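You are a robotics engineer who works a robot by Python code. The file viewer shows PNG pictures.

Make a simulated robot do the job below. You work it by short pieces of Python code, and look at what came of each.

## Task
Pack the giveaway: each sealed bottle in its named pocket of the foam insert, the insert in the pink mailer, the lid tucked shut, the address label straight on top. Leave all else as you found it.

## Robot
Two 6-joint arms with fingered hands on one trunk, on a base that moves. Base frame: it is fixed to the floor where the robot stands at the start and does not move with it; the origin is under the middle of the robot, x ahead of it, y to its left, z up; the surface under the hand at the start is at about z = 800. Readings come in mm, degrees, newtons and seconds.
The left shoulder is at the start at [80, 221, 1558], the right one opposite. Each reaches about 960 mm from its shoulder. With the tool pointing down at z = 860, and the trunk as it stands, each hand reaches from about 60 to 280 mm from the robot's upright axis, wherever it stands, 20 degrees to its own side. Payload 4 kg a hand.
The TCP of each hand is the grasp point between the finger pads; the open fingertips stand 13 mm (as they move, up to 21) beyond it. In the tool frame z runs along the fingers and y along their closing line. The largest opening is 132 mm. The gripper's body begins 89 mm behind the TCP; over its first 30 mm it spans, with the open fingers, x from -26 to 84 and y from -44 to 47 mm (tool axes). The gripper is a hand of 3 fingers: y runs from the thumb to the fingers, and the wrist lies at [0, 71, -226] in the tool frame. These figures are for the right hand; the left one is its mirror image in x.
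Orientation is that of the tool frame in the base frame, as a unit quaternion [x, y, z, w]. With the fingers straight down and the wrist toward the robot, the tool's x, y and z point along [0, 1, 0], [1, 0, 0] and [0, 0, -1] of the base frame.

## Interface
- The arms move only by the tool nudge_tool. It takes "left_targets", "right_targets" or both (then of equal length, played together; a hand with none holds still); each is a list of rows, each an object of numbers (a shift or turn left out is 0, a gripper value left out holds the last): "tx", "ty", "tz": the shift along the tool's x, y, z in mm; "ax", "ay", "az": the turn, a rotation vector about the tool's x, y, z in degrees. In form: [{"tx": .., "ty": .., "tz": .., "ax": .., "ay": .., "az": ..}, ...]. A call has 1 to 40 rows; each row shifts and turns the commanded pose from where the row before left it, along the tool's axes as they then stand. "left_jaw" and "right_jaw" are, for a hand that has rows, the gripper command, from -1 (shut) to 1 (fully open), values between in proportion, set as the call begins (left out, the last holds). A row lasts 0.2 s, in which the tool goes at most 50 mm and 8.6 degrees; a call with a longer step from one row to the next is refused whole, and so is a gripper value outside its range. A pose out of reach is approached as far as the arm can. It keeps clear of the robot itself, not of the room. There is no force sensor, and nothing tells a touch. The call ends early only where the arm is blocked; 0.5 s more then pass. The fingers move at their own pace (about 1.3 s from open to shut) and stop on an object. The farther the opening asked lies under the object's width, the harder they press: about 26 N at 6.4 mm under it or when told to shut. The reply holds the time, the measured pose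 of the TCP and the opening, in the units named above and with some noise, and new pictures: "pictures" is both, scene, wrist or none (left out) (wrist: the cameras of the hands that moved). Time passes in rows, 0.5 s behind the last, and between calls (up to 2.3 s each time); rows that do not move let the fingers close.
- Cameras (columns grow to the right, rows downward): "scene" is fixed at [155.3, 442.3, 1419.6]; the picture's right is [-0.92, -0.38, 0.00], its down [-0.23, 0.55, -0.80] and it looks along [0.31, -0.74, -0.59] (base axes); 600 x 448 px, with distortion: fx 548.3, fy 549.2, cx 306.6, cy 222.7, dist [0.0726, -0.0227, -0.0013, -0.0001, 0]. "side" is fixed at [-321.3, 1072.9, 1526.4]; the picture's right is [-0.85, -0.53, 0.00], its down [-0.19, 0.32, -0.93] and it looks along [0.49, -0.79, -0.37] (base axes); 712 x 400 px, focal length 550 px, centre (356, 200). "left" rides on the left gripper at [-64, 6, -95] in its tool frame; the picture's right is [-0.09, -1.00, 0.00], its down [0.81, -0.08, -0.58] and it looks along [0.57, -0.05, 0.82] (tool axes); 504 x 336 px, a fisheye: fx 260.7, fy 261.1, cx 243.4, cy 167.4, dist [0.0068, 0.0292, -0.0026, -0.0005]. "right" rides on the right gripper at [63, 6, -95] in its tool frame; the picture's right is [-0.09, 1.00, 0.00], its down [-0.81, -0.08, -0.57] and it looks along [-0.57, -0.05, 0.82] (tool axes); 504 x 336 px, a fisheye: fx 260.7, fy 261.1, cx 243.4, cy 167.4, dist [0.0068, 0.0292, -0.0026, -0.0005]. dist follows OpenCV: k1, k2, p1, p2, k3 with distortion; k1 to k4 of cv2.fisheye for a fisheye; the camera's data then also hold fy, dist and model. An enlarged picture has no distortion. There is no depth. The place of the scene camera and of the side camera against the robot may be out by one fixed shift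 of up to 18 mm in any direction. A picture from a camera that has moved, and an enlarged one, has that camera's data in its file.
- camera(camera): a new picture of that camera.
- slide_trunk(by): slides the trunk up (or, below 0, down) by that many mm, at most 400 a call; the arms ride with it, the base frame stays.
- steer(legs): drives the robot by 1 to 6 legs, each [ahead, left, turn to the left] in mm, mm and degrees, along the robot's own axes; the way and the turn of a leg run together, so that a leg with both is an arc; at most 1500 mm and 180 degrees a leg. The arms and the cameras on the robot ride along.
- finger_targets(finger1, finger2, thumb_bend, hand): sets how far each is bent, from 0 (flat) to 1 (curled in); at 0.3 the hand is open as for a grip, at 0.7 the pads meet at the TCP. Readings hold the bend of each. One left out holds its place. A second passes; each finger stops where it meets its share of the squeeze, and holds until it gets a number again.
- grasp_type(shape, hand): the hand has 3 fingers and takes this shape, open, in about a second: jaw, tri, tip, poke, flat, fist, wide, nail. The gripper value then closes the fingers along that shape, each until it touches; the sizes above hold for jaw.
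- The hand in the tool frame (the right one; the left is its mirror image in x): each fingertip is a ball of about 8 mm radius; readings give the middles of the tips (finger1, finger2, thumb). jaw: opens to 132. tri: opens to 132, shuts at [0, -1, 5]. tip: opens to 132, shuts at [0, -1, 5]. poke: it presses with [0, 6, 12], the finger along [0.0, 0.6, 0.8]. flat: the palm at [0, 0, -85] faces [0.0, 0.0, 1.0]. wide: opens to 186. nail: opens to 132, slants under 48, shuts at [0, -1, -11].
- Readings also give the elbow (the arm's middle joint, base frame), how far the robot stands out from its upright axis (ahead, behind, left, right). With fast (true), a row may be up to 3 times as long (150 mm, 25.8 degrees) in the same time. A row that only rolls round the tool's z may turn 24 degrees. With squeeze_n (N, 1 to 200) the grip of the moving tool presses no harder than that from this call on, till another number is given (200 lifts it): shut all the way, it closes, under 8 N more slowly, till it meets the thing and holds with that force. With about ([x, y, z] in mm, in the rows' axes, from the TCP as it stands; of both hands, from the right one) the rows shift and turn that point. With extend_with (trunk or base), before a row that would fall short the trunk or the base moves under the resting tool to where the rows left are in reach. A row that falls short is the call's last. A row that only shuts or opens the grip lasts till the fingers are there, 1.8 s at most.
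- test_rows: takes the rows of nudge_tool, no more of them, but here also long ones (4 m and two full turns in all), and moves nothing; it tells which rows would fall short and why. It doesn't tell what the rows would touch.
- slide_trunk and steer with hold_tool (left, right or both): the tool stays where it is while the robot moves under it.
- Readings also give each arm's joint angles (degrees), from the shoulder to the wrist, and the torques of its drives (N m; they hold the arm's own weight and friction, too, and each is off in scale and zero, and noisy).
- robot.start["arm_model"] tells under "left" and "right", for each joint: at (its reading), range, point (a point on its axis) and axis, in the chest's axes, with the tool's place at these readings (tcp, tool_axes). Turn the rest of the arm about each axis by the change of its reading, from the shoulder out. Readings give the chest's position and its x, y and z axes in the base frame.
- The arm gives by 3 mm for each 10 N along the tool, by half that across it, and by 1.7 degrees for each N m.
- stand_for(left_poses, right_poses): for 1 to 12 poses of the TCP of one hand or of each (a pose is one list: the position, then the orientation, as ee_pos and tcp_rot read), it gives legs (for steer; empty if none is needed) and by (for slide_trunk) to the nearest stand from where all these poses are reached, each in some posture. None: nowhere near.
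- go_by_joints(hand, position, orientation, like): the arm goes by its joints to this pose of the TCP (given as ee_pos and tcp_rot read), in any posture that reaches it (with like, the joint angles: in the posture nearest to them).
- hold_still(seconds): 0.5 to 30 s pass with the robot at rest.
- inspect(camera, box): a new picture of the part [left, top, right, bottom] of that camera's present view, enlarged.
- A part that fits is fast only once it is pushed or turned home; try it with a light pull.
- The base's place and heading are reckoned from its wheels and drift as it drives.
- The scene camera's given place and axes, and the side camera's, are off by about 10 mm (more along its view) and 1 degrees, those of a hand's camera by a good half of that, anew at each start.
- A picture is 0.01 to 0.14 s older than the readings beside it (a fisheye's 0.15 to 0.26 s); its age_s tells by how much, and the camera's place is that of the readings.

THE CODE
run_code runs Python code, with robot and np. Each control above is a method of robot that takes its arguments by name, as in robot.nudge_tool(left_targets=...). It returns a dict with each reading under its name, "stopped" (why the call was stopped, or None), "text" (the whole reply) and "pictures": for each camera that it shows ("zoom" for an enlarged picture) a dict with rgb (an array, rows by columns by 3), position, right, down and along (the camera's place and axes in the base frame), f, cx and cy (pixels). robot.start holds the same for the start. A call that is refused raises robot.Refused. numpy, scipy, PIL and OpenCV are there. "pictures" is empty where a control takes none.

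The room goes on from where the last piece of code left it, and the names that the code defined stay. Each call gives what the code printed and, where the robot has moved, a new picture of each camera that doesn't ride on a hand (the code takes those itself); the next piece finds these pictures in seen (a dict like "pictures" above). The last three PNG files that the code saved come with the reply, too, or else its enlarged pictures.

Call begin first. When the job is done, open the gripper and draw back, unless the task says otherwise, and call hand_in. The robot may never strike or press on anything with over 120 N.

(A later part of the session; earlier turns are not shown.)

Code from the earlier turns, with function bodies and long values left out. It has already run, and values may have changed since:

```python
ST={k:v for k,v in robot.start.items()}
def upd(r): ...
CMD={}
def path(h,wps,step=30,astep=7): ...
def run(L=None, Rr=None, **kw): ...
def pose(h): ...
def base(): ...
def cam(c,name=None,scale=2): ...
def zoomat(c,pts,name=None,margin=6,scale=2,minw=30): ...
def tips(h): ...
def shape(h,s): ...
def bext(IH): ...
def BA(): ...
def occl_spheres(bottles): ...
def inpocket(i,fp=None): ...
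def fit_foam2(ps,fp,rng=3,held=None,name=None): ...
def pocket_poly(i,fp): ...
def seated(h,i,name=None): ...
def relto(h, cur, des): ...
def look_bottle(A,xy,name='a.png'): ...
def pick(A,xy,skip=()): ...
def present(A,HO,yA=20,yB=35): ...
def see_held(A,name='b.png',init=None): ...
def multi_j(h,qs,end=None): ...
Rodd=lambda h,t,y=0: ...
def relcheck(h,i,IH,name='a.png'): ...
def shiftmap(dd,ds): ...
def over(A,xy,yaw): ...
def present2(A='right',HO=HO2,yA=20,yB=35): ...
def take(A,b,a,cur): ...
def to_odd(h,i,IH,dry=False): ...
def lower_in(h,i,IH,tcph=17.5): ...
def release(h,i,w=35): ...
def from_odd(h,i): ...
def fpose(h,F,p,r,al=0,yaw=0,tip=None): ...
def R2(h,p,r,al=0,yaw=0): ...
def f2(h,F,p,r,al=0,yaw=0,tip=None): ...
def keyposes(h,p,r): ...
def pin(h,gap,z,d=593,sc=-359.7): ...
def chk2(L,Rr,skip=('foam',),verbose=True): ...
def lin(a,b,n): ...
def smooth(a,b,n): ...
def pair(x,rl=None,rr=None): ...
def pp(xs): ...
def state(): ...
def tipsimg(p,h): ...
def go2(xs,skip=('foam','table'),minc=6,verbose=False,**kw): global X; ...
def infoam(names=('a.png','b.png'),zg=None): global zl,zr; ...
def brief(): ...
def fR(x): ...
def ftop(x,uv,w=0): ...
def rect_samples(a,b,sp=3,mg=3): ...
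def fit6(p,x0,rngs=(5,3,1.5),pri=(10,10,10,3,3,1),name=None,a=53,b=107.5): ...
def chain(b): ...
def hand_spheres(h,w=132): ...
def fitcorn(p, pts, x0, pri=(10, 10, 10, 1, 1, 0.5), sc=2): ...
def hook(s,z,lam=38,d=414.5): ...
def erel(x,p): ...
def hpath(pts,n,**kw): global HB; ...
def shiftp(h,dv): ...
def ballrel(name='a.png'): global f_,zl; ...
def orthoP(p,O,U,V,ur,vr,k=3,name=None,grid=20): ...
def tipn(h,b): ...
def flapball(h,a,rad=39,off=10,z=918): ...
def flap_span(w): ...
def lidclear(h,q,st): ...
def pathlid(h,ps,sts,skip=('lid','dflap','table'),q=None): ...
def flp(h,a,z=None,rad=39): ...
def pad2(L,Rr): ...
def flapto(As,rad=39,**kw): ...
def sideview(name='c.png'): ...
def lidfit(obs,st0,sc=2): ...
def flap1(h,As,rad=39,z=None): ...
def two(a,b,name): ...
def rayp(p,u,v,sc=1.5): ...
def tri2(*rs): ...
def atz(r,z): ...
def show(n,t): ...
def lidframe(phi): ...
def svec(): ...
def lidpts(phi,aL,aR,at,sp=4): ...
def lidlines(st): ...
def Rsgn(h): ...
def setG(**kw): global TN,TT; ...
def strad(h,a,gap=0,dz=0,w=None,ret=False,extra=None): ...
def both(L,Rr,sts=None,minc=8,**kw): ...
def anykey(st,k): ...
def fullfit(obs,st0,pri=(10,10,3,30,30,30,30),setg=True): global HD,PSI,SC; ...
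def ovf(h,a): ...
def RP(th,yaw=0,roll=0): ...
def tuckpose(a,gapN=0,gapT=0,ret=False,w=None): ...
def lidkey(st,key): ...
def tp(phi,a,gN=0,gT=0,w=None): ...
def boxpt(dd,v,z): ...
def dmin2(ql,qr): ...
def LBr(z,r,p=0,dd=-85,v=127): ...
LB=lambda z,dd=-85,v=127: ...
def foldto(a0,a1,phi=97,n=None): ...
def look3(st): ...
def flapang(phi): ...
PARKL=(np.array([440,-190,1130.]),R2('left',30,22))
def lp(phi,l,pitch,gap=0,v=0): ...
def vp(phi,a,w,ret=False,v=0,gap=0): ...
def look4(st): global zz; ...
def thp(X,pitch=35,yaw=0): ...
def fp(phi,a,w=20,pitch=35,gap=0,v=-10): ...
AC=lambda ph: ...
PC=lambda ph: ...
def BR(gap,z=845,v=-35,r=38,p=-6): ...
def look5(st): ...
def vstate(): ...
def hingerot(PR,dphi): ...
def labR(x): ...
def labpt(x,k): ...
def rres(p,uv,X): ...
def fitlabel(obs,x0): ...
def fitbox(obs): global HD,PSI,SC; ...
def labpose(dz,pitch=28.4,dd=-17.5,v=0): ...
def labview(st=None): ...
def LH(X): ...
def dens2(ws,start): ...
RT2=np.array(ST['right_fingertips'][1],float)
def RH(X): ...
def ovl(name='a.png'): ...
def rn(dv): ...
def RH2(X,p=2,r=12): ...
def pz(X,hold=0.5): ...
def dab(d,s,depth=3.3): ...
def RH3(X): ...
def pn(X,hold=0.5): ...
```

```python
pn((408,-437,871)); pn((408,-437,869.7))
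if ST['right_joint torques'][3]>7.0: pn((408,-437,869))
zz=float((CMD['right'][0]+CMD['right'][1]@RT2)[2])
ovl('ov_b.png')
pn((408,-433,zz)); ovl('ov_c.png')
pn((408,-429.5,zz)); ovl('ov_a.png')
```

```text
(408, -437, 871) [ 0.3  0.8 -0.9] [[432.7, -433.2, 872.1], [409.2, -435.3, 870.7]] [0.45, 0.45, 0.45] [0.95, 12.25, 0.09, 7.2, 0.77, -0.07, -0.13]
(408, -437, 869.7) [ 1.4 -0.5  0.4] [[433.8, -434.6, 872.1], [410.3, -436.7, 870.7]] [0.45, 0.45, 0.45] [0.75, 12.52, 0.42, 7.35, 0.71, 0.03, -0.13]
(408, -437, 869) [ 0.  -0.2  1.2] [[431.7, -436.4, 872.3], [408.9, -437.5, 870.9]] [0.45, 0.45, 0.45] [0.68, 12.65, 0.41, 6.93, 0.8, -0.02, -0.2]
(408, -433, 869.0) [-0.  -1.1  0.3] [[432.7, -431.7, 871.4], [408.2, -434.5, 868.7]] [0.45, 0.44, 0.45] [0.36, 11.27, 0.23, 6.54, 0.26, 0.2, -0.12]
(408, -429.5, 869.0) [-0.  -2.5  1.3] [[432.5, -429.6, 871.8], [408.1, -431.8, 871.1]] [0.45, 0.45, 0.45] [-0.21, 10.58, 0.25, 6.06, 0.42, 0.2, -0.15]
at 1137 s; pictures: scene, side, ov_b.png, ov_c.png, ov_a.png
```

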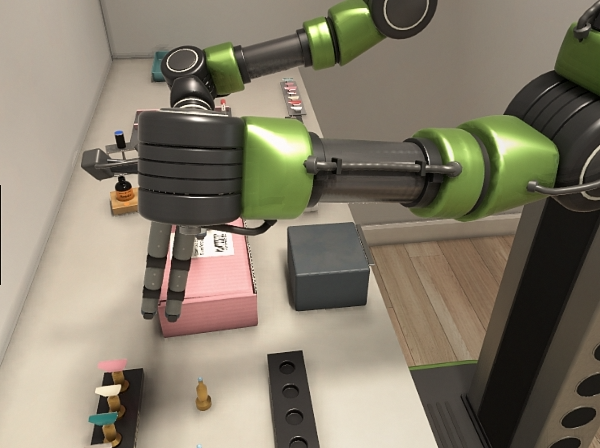

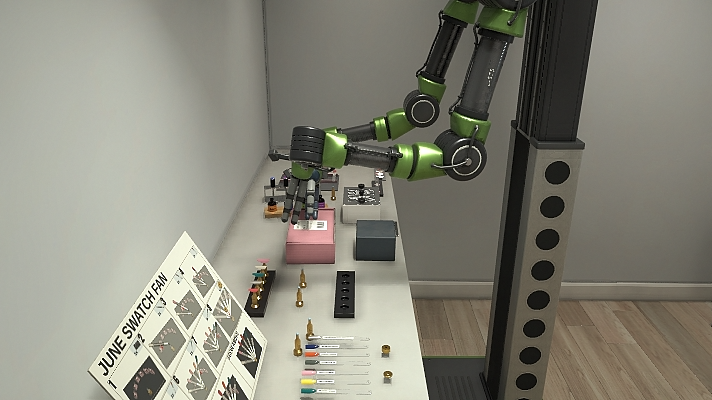

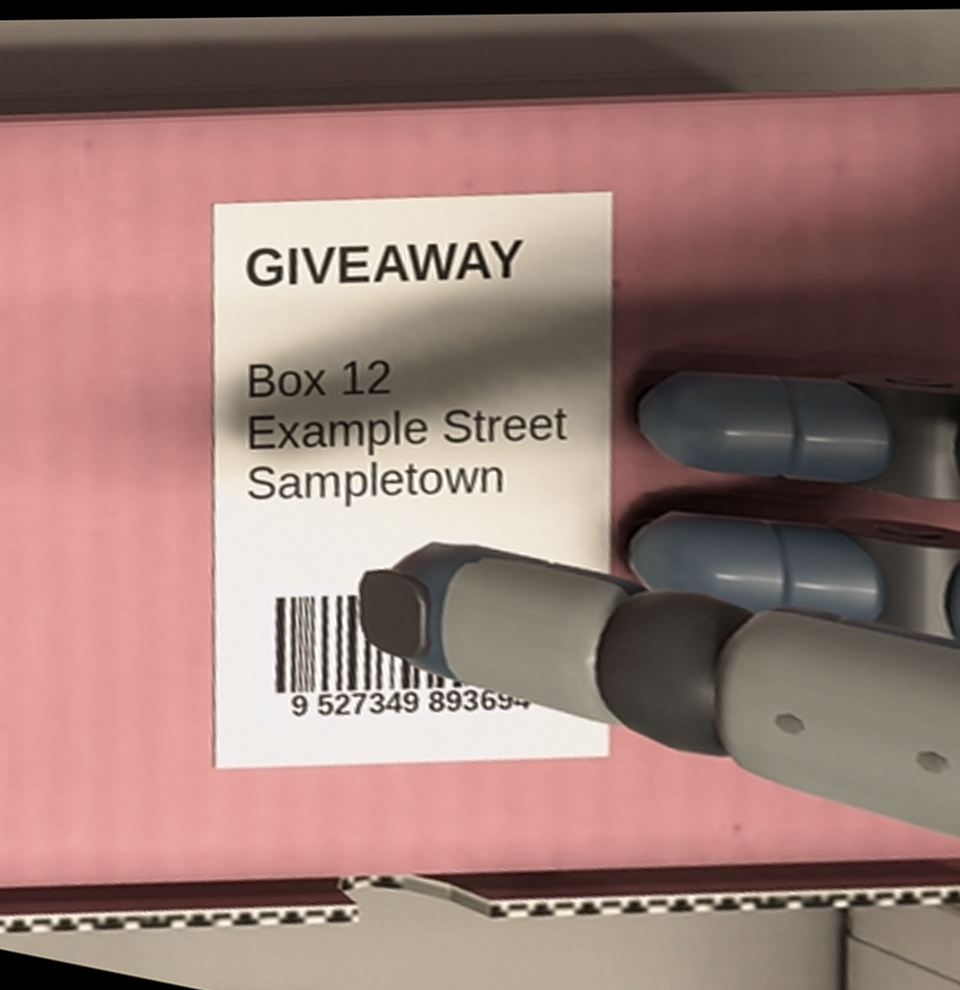

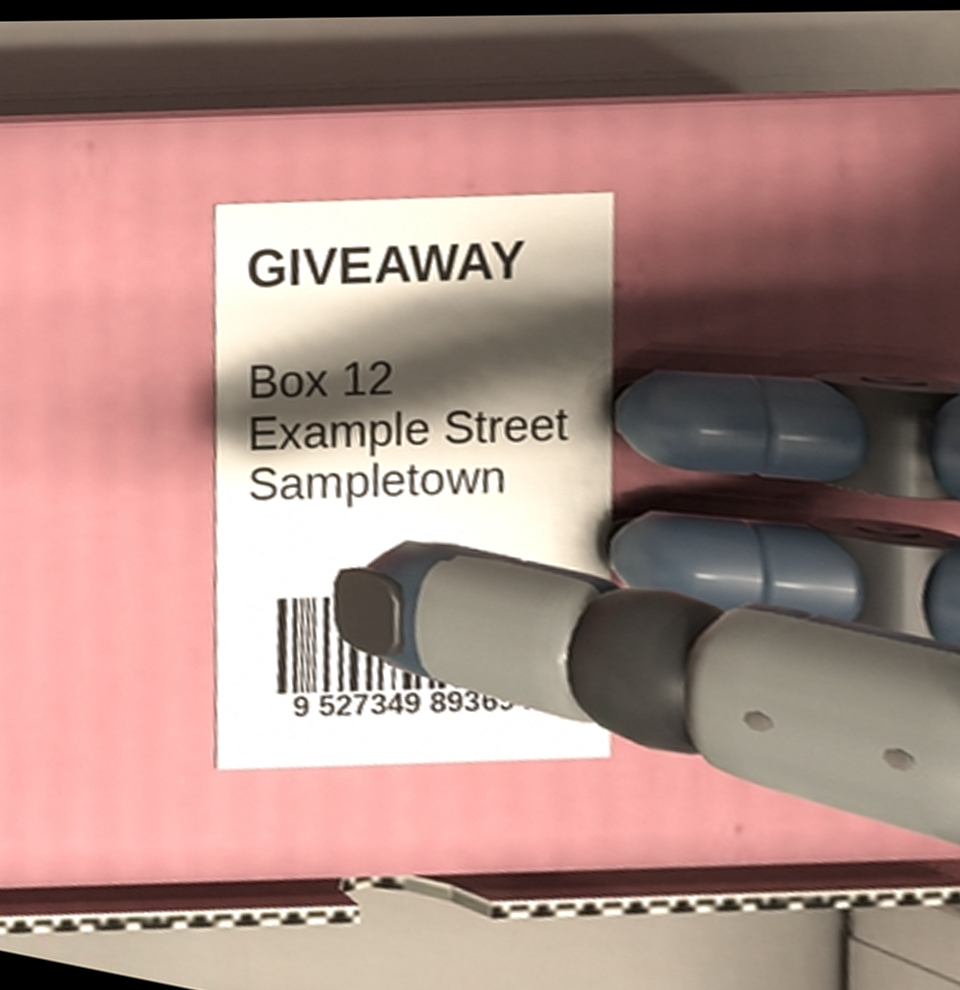

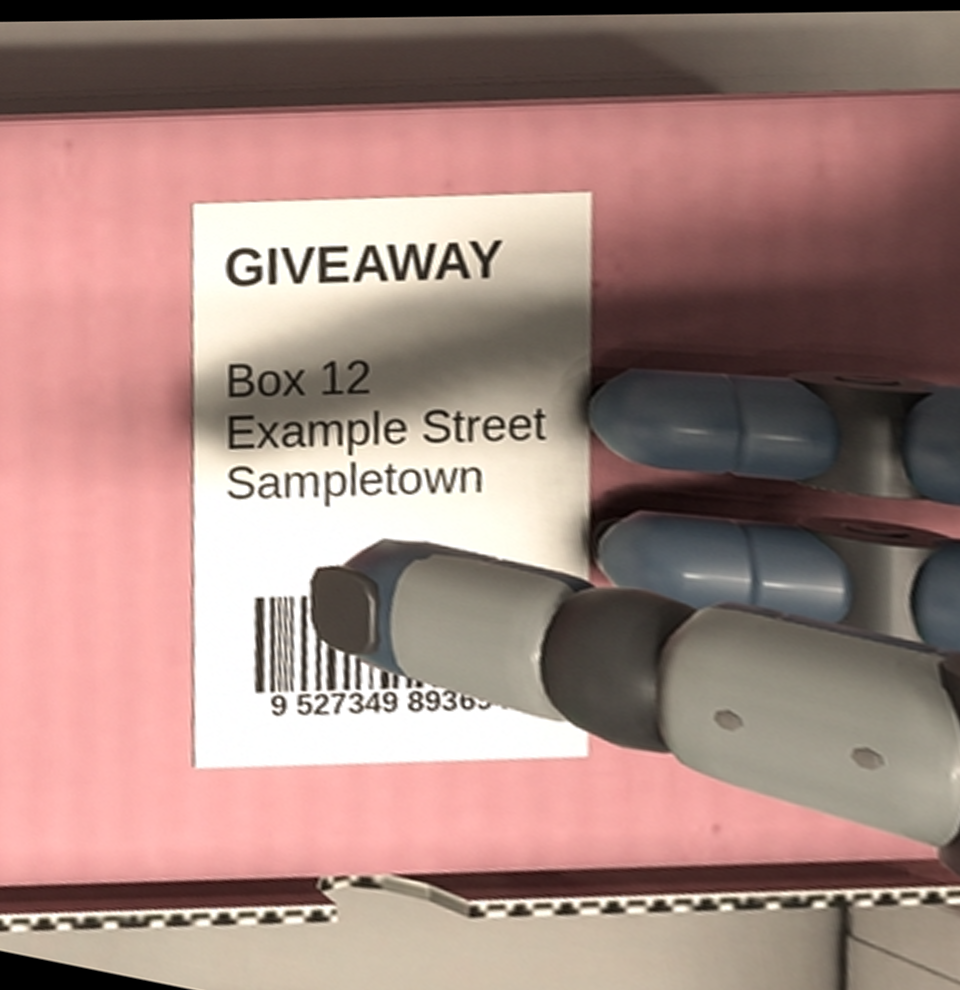

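```python
pn((408,-432,874))
both(None,path('right',[RH3((408,-440,900)),RH3((408,-500,960))],step=15),skip=('box',))
z1=ovl('ov_a.png'); cam('left','l.png')
_=zoomat('side',[(330,-270,800),(500,-270,800),(330,-520,880),(500,-520,880)],'z.png')
print(PARKL, base() if callable(base) else base)
```

```text
(408, -432, 874) [-0.5  0.4 -0.5] [[431.8, -429.9, 875.7], [408.1, -431.6, 874.7]] [0.45, 0.45, 0.45] [0.92, 12.88, 0.48, 7.12, 0.79, 0.0, -0.12]
(array([ 440., -190., 1130.]), array([[-0.87,  0.19,  0.46],
       [ 0.  ,  0.93, -0.37],
       [-0.5 , -0.32, -0.8 ]])) [-100.32 -348.36   -0.2 ]
at 1142 s; pictures: scene, side, ov_a.png, l.png, z.png
```

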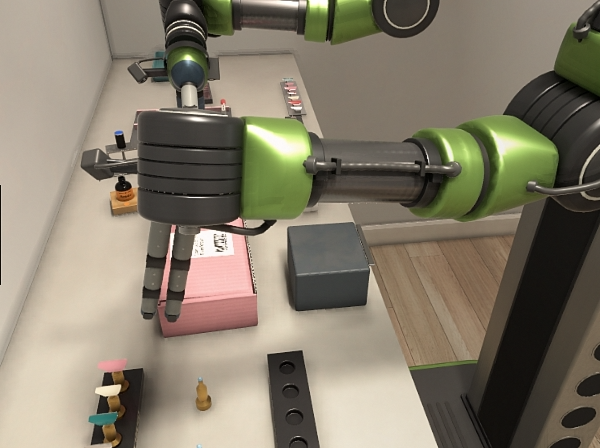

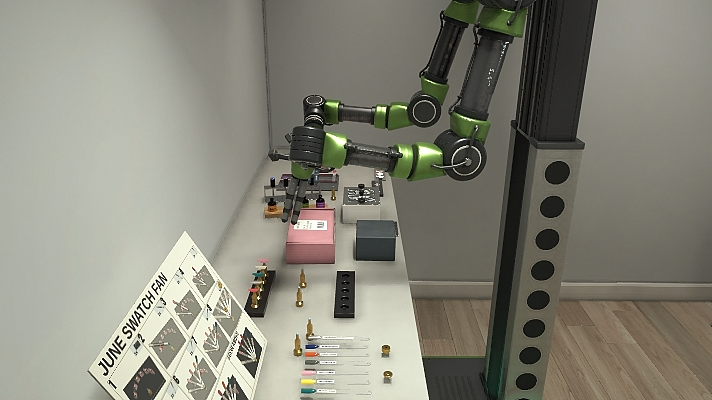

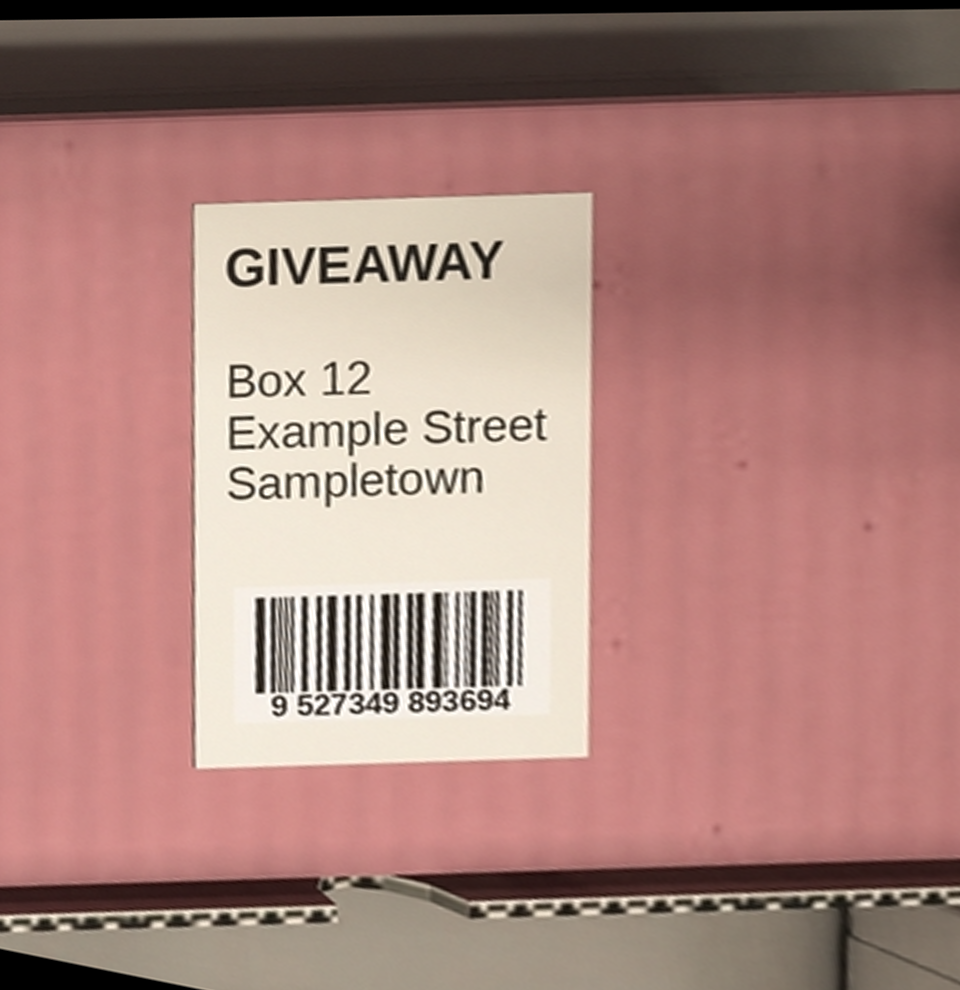

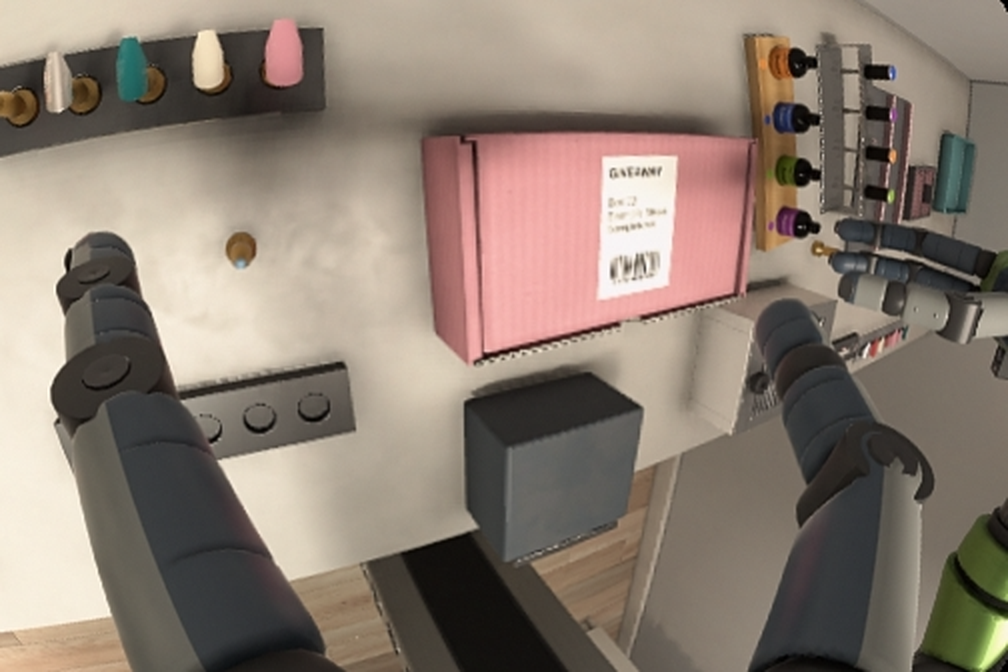

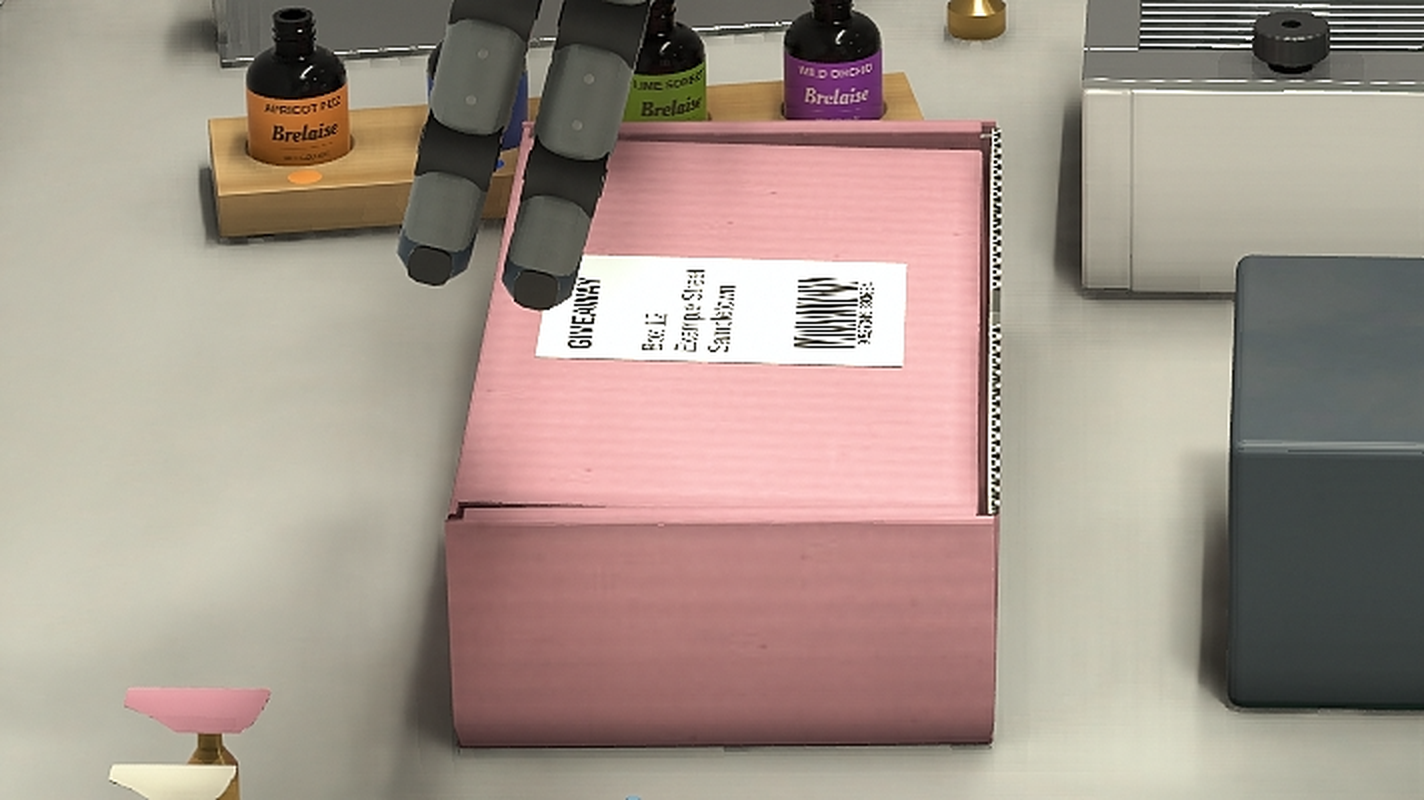

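```python
both(None,path('right',[RH3((408,-440,920)),RH2((408,-397,895))],step=15,astep=4),skip=('box',))
dab(408,-397)
both(None,path('right',[RH2((408,-410,920)),RH2((400,-500,1010))],step=20),skip=('box',))
ovl('ov_a.png')
Lp=path('left',[(np.array([430,-170,1110.]),R2('left',15,15))],step=25,astep=5)
Rp=path('right',[(np.array([430,-520,1110.]),R2('right',15,15))],step=25,astep=5)
both(Lp,Rp,skip=('box',))
shape('left','jaw'); shape('right','jaw')
run([CMD['left']],[CMD['right']],left_jaw=1.0,right_jaw=1.0); upd(robot.hold_still(seconds=1))
state(); print(ST['text'][:1500])
```

```text
(408, -397, 870.0) [ 0.8 -0.2  0.6] [[433.3, -395.0, 872.2], [409.7, -394.8, 871.2]] [0.45, 0.46, 0.45] [1.25, 12.45, 0.29, 7.86, 0.59, 0.23, -0.12]
(408, -397, 867.7) [-0.5 -0.3  3. ] [[431.8, -395.3, 872.9], [408.2, -395.6, 872.0]] [0.45, 0.45, 0.45] [0.97, 10.95, 0.2, 5.45, 0.19, 0.44, -0.28]
left [0.3, 0.3, 0.31] [[447.4, -101.1, 1089.2], [424.2, -102.1, 1083.3], [426.6, -244.9, 1124.3]] tq [-1.31, 10.54, 0.24, 7.13, 0.69, 0.41, -0.04]
right [0.3, 0.3, 0.3] [[448.0, -591.5, 1090.6], [425.4, -591.9, 1084.5], [425.4, -447.7, 1126.3]] tq [0.97, 11.25, 0.1, 7.32, 0.56, 0.54, -0.15]
time_s: 1160.9
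left_ee_pos: [456.0, 80.3, 1109.4]
left_tcp_rot: [-0.253, 0.95, -0.088, 0.159]
left_grip_width: 130.7
left_shape: jaw
left_bend: [0.3, 0.3, 0.31]
left_fingertips: [[-11.5, 74.0, 5.2], [12.4, 73.0, 5.2], [-0.3, -75.1, 4.1]]
left_joint angles: [11.5, 7.2, 0.0, 112.3, 60.3, -106.7, 96.6]
left_joint torques: [-1.31, 10.54, 0.24, 7.13, 0.69, 0.41, -0.04]
left_elbow: [113.3, -59.4, 1169.3]
right_ee_pos: [639.8, -217.9, 1110.9]
right_tcp_rot: [0.94, 0.287, 0.087, -0.16]
right_grip_width: 132.1
right_shape: jaw
right_bend: [0.3, 0.3, 0.3]
right_fingertips: [[12.0, 73.9, 5.2], [-11.4, 74.2, 5.2], [0.0, -75.5, 3.8]]
right_joint angles: [11.6, 7.5, 0.0, 112.2, 60.6, -107.2, 96.6]
right_joint torques: [0.97, 11.25, 0.1, 7.32, 0.56, 0.54, -0.15]
right_elbow: [363.6, -458.5, 1168.9]
trunk travel left (down, up): [-788.0, 52.0]
robot x, y, heading: [97.7, -349.1, 31.5]
stands out: [585.0, 290.0, 358.0, 359.0]
chest position: [102.4, -344.9, 1535.8]
chest axes: [[0.8506, 0.5258, -0.0022], [-0.5258, 0.8506, 0.0], [0.0018, 0.0011, 1.0]]
at 1161 s; pictures: scene, side, ov_a.png
```

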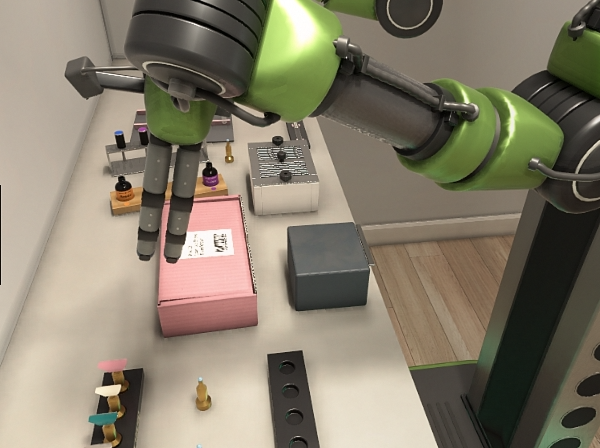

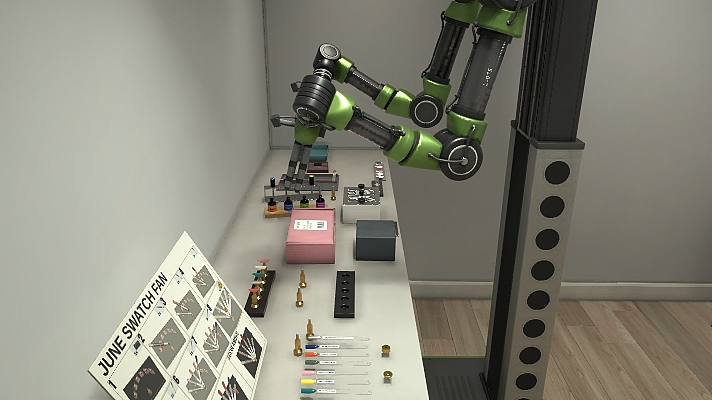

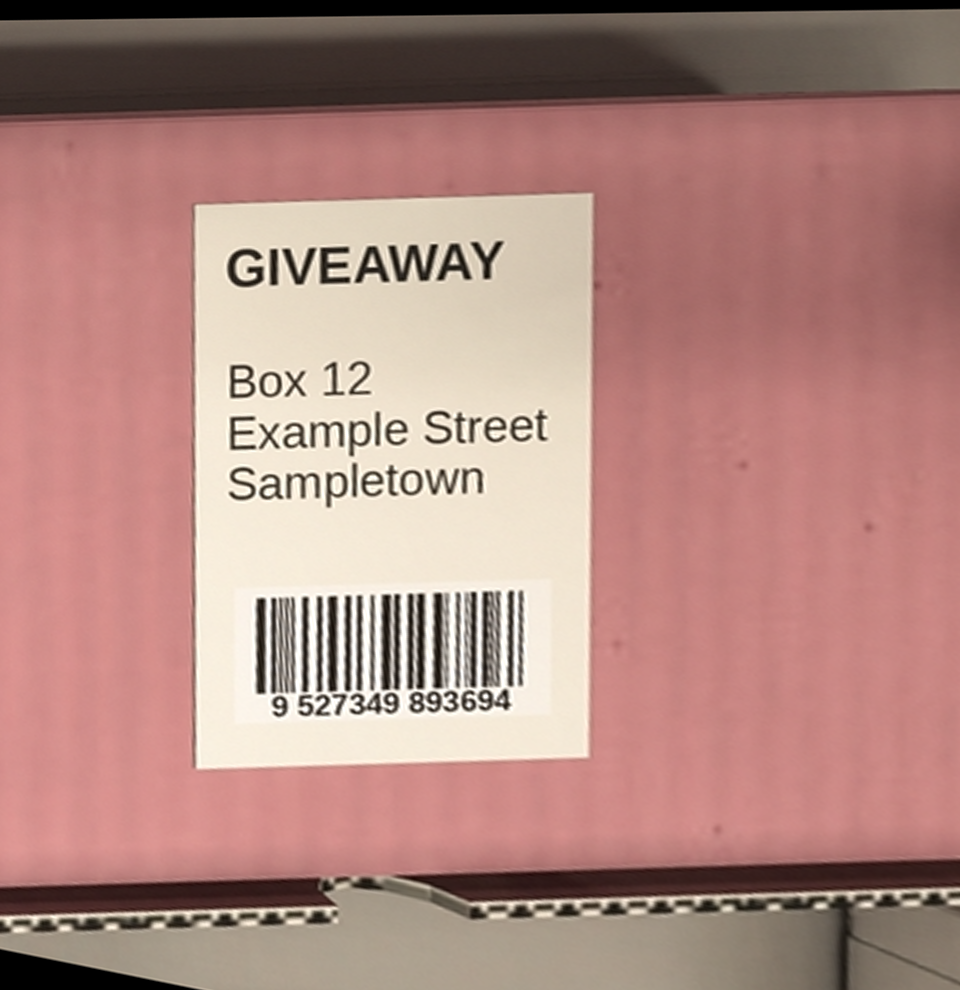

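```python
from PIL import Image
upd(robot.hold_still(seconds=3))
for c in ('scene','side'):
    a=np.array(robot.start['pictures'][c]['rgb']); b=np.array(robot.camera(camera=c)['pictures'][c]['rgb'])
    if c=='side': a=a[130:400,150:450]; b=b[130:400,150:450]; k=3
    else: a=a[:, 40:420]; b=b[:,40:420]; k=2
    im=Image.fromarray(np.hstack([a,b]).astype(np.uint8)); im.resize((im.width*k,im.height*k),Image.LANCZOS).save('cmp_'+c+'.png')
cam('right','r.png')
```

```text
at 1164 s; pictures: scene, side, cmp_scene.png, cmp_side.png, r.png
```

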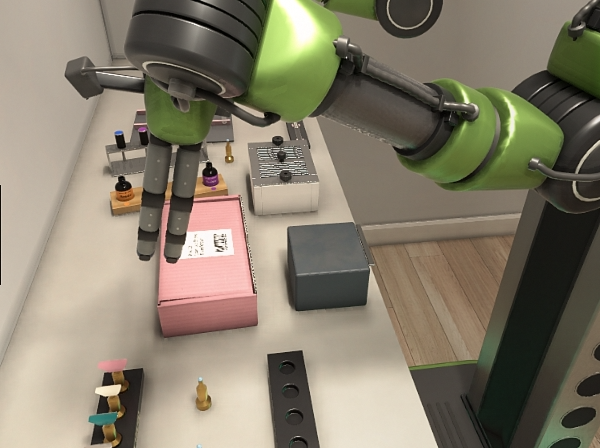

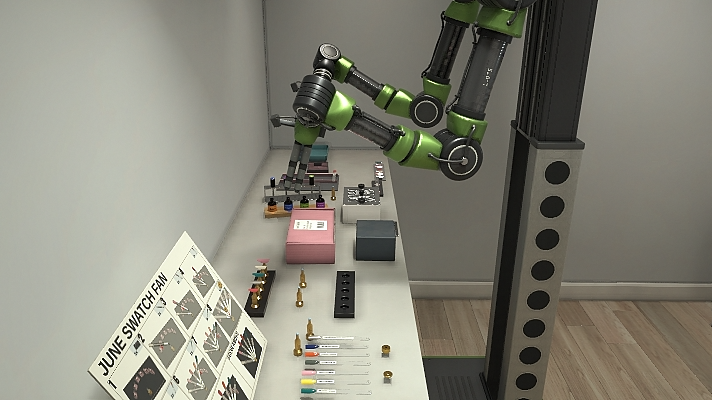

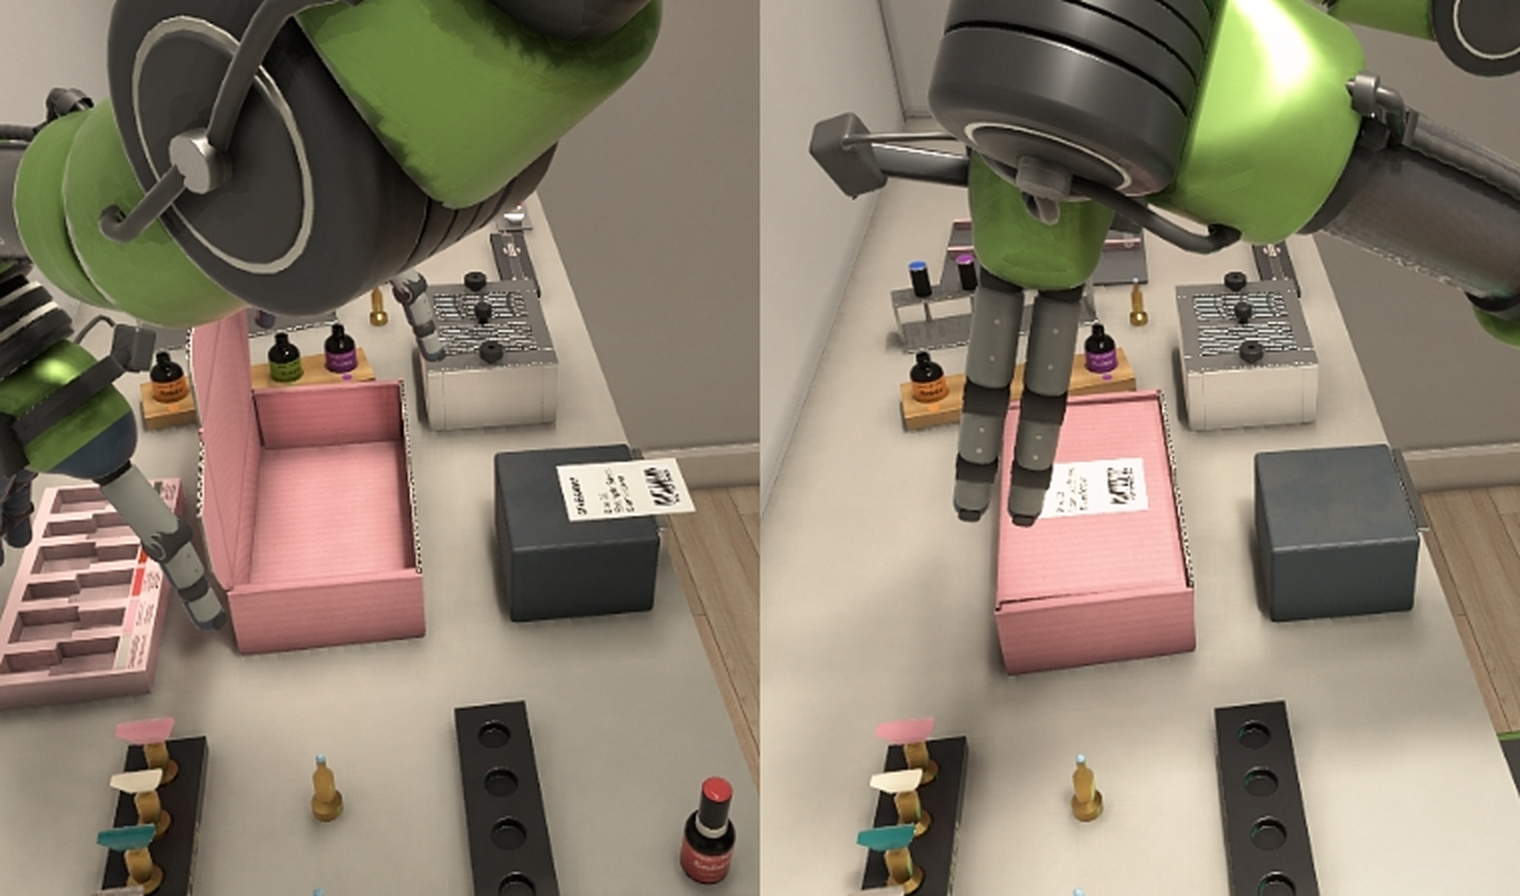

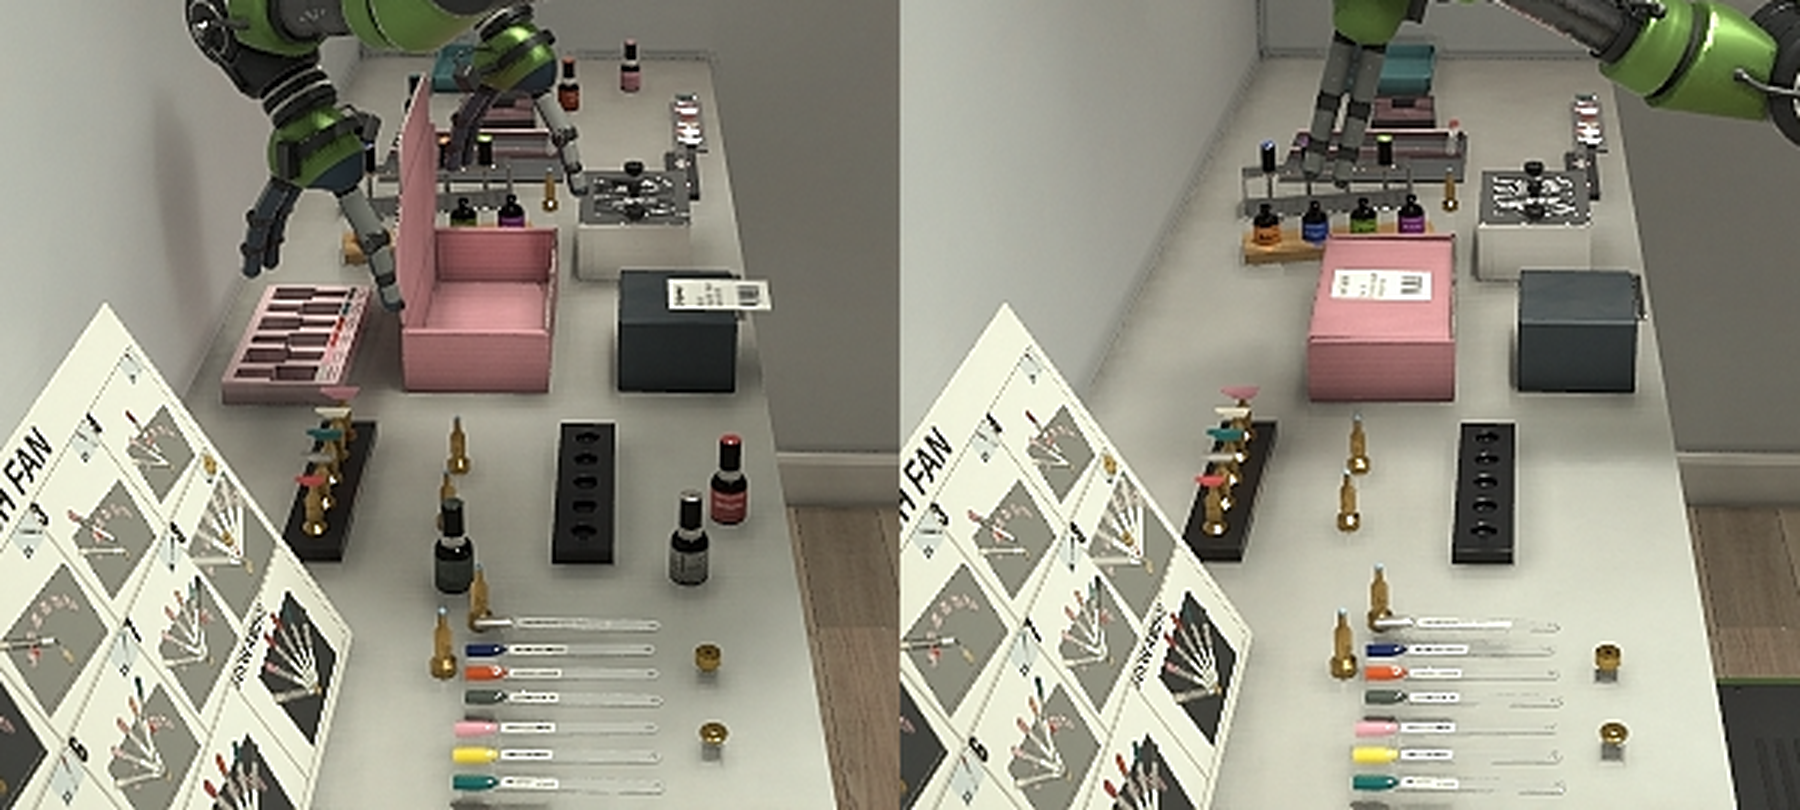

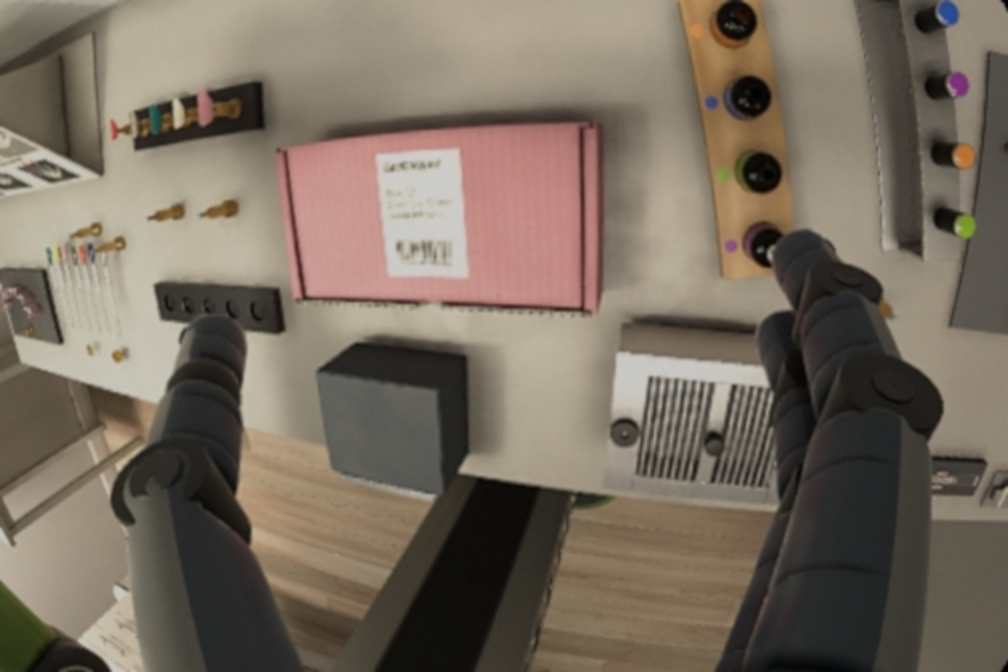

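Request:
hand_in()

```text
Handed in.
```

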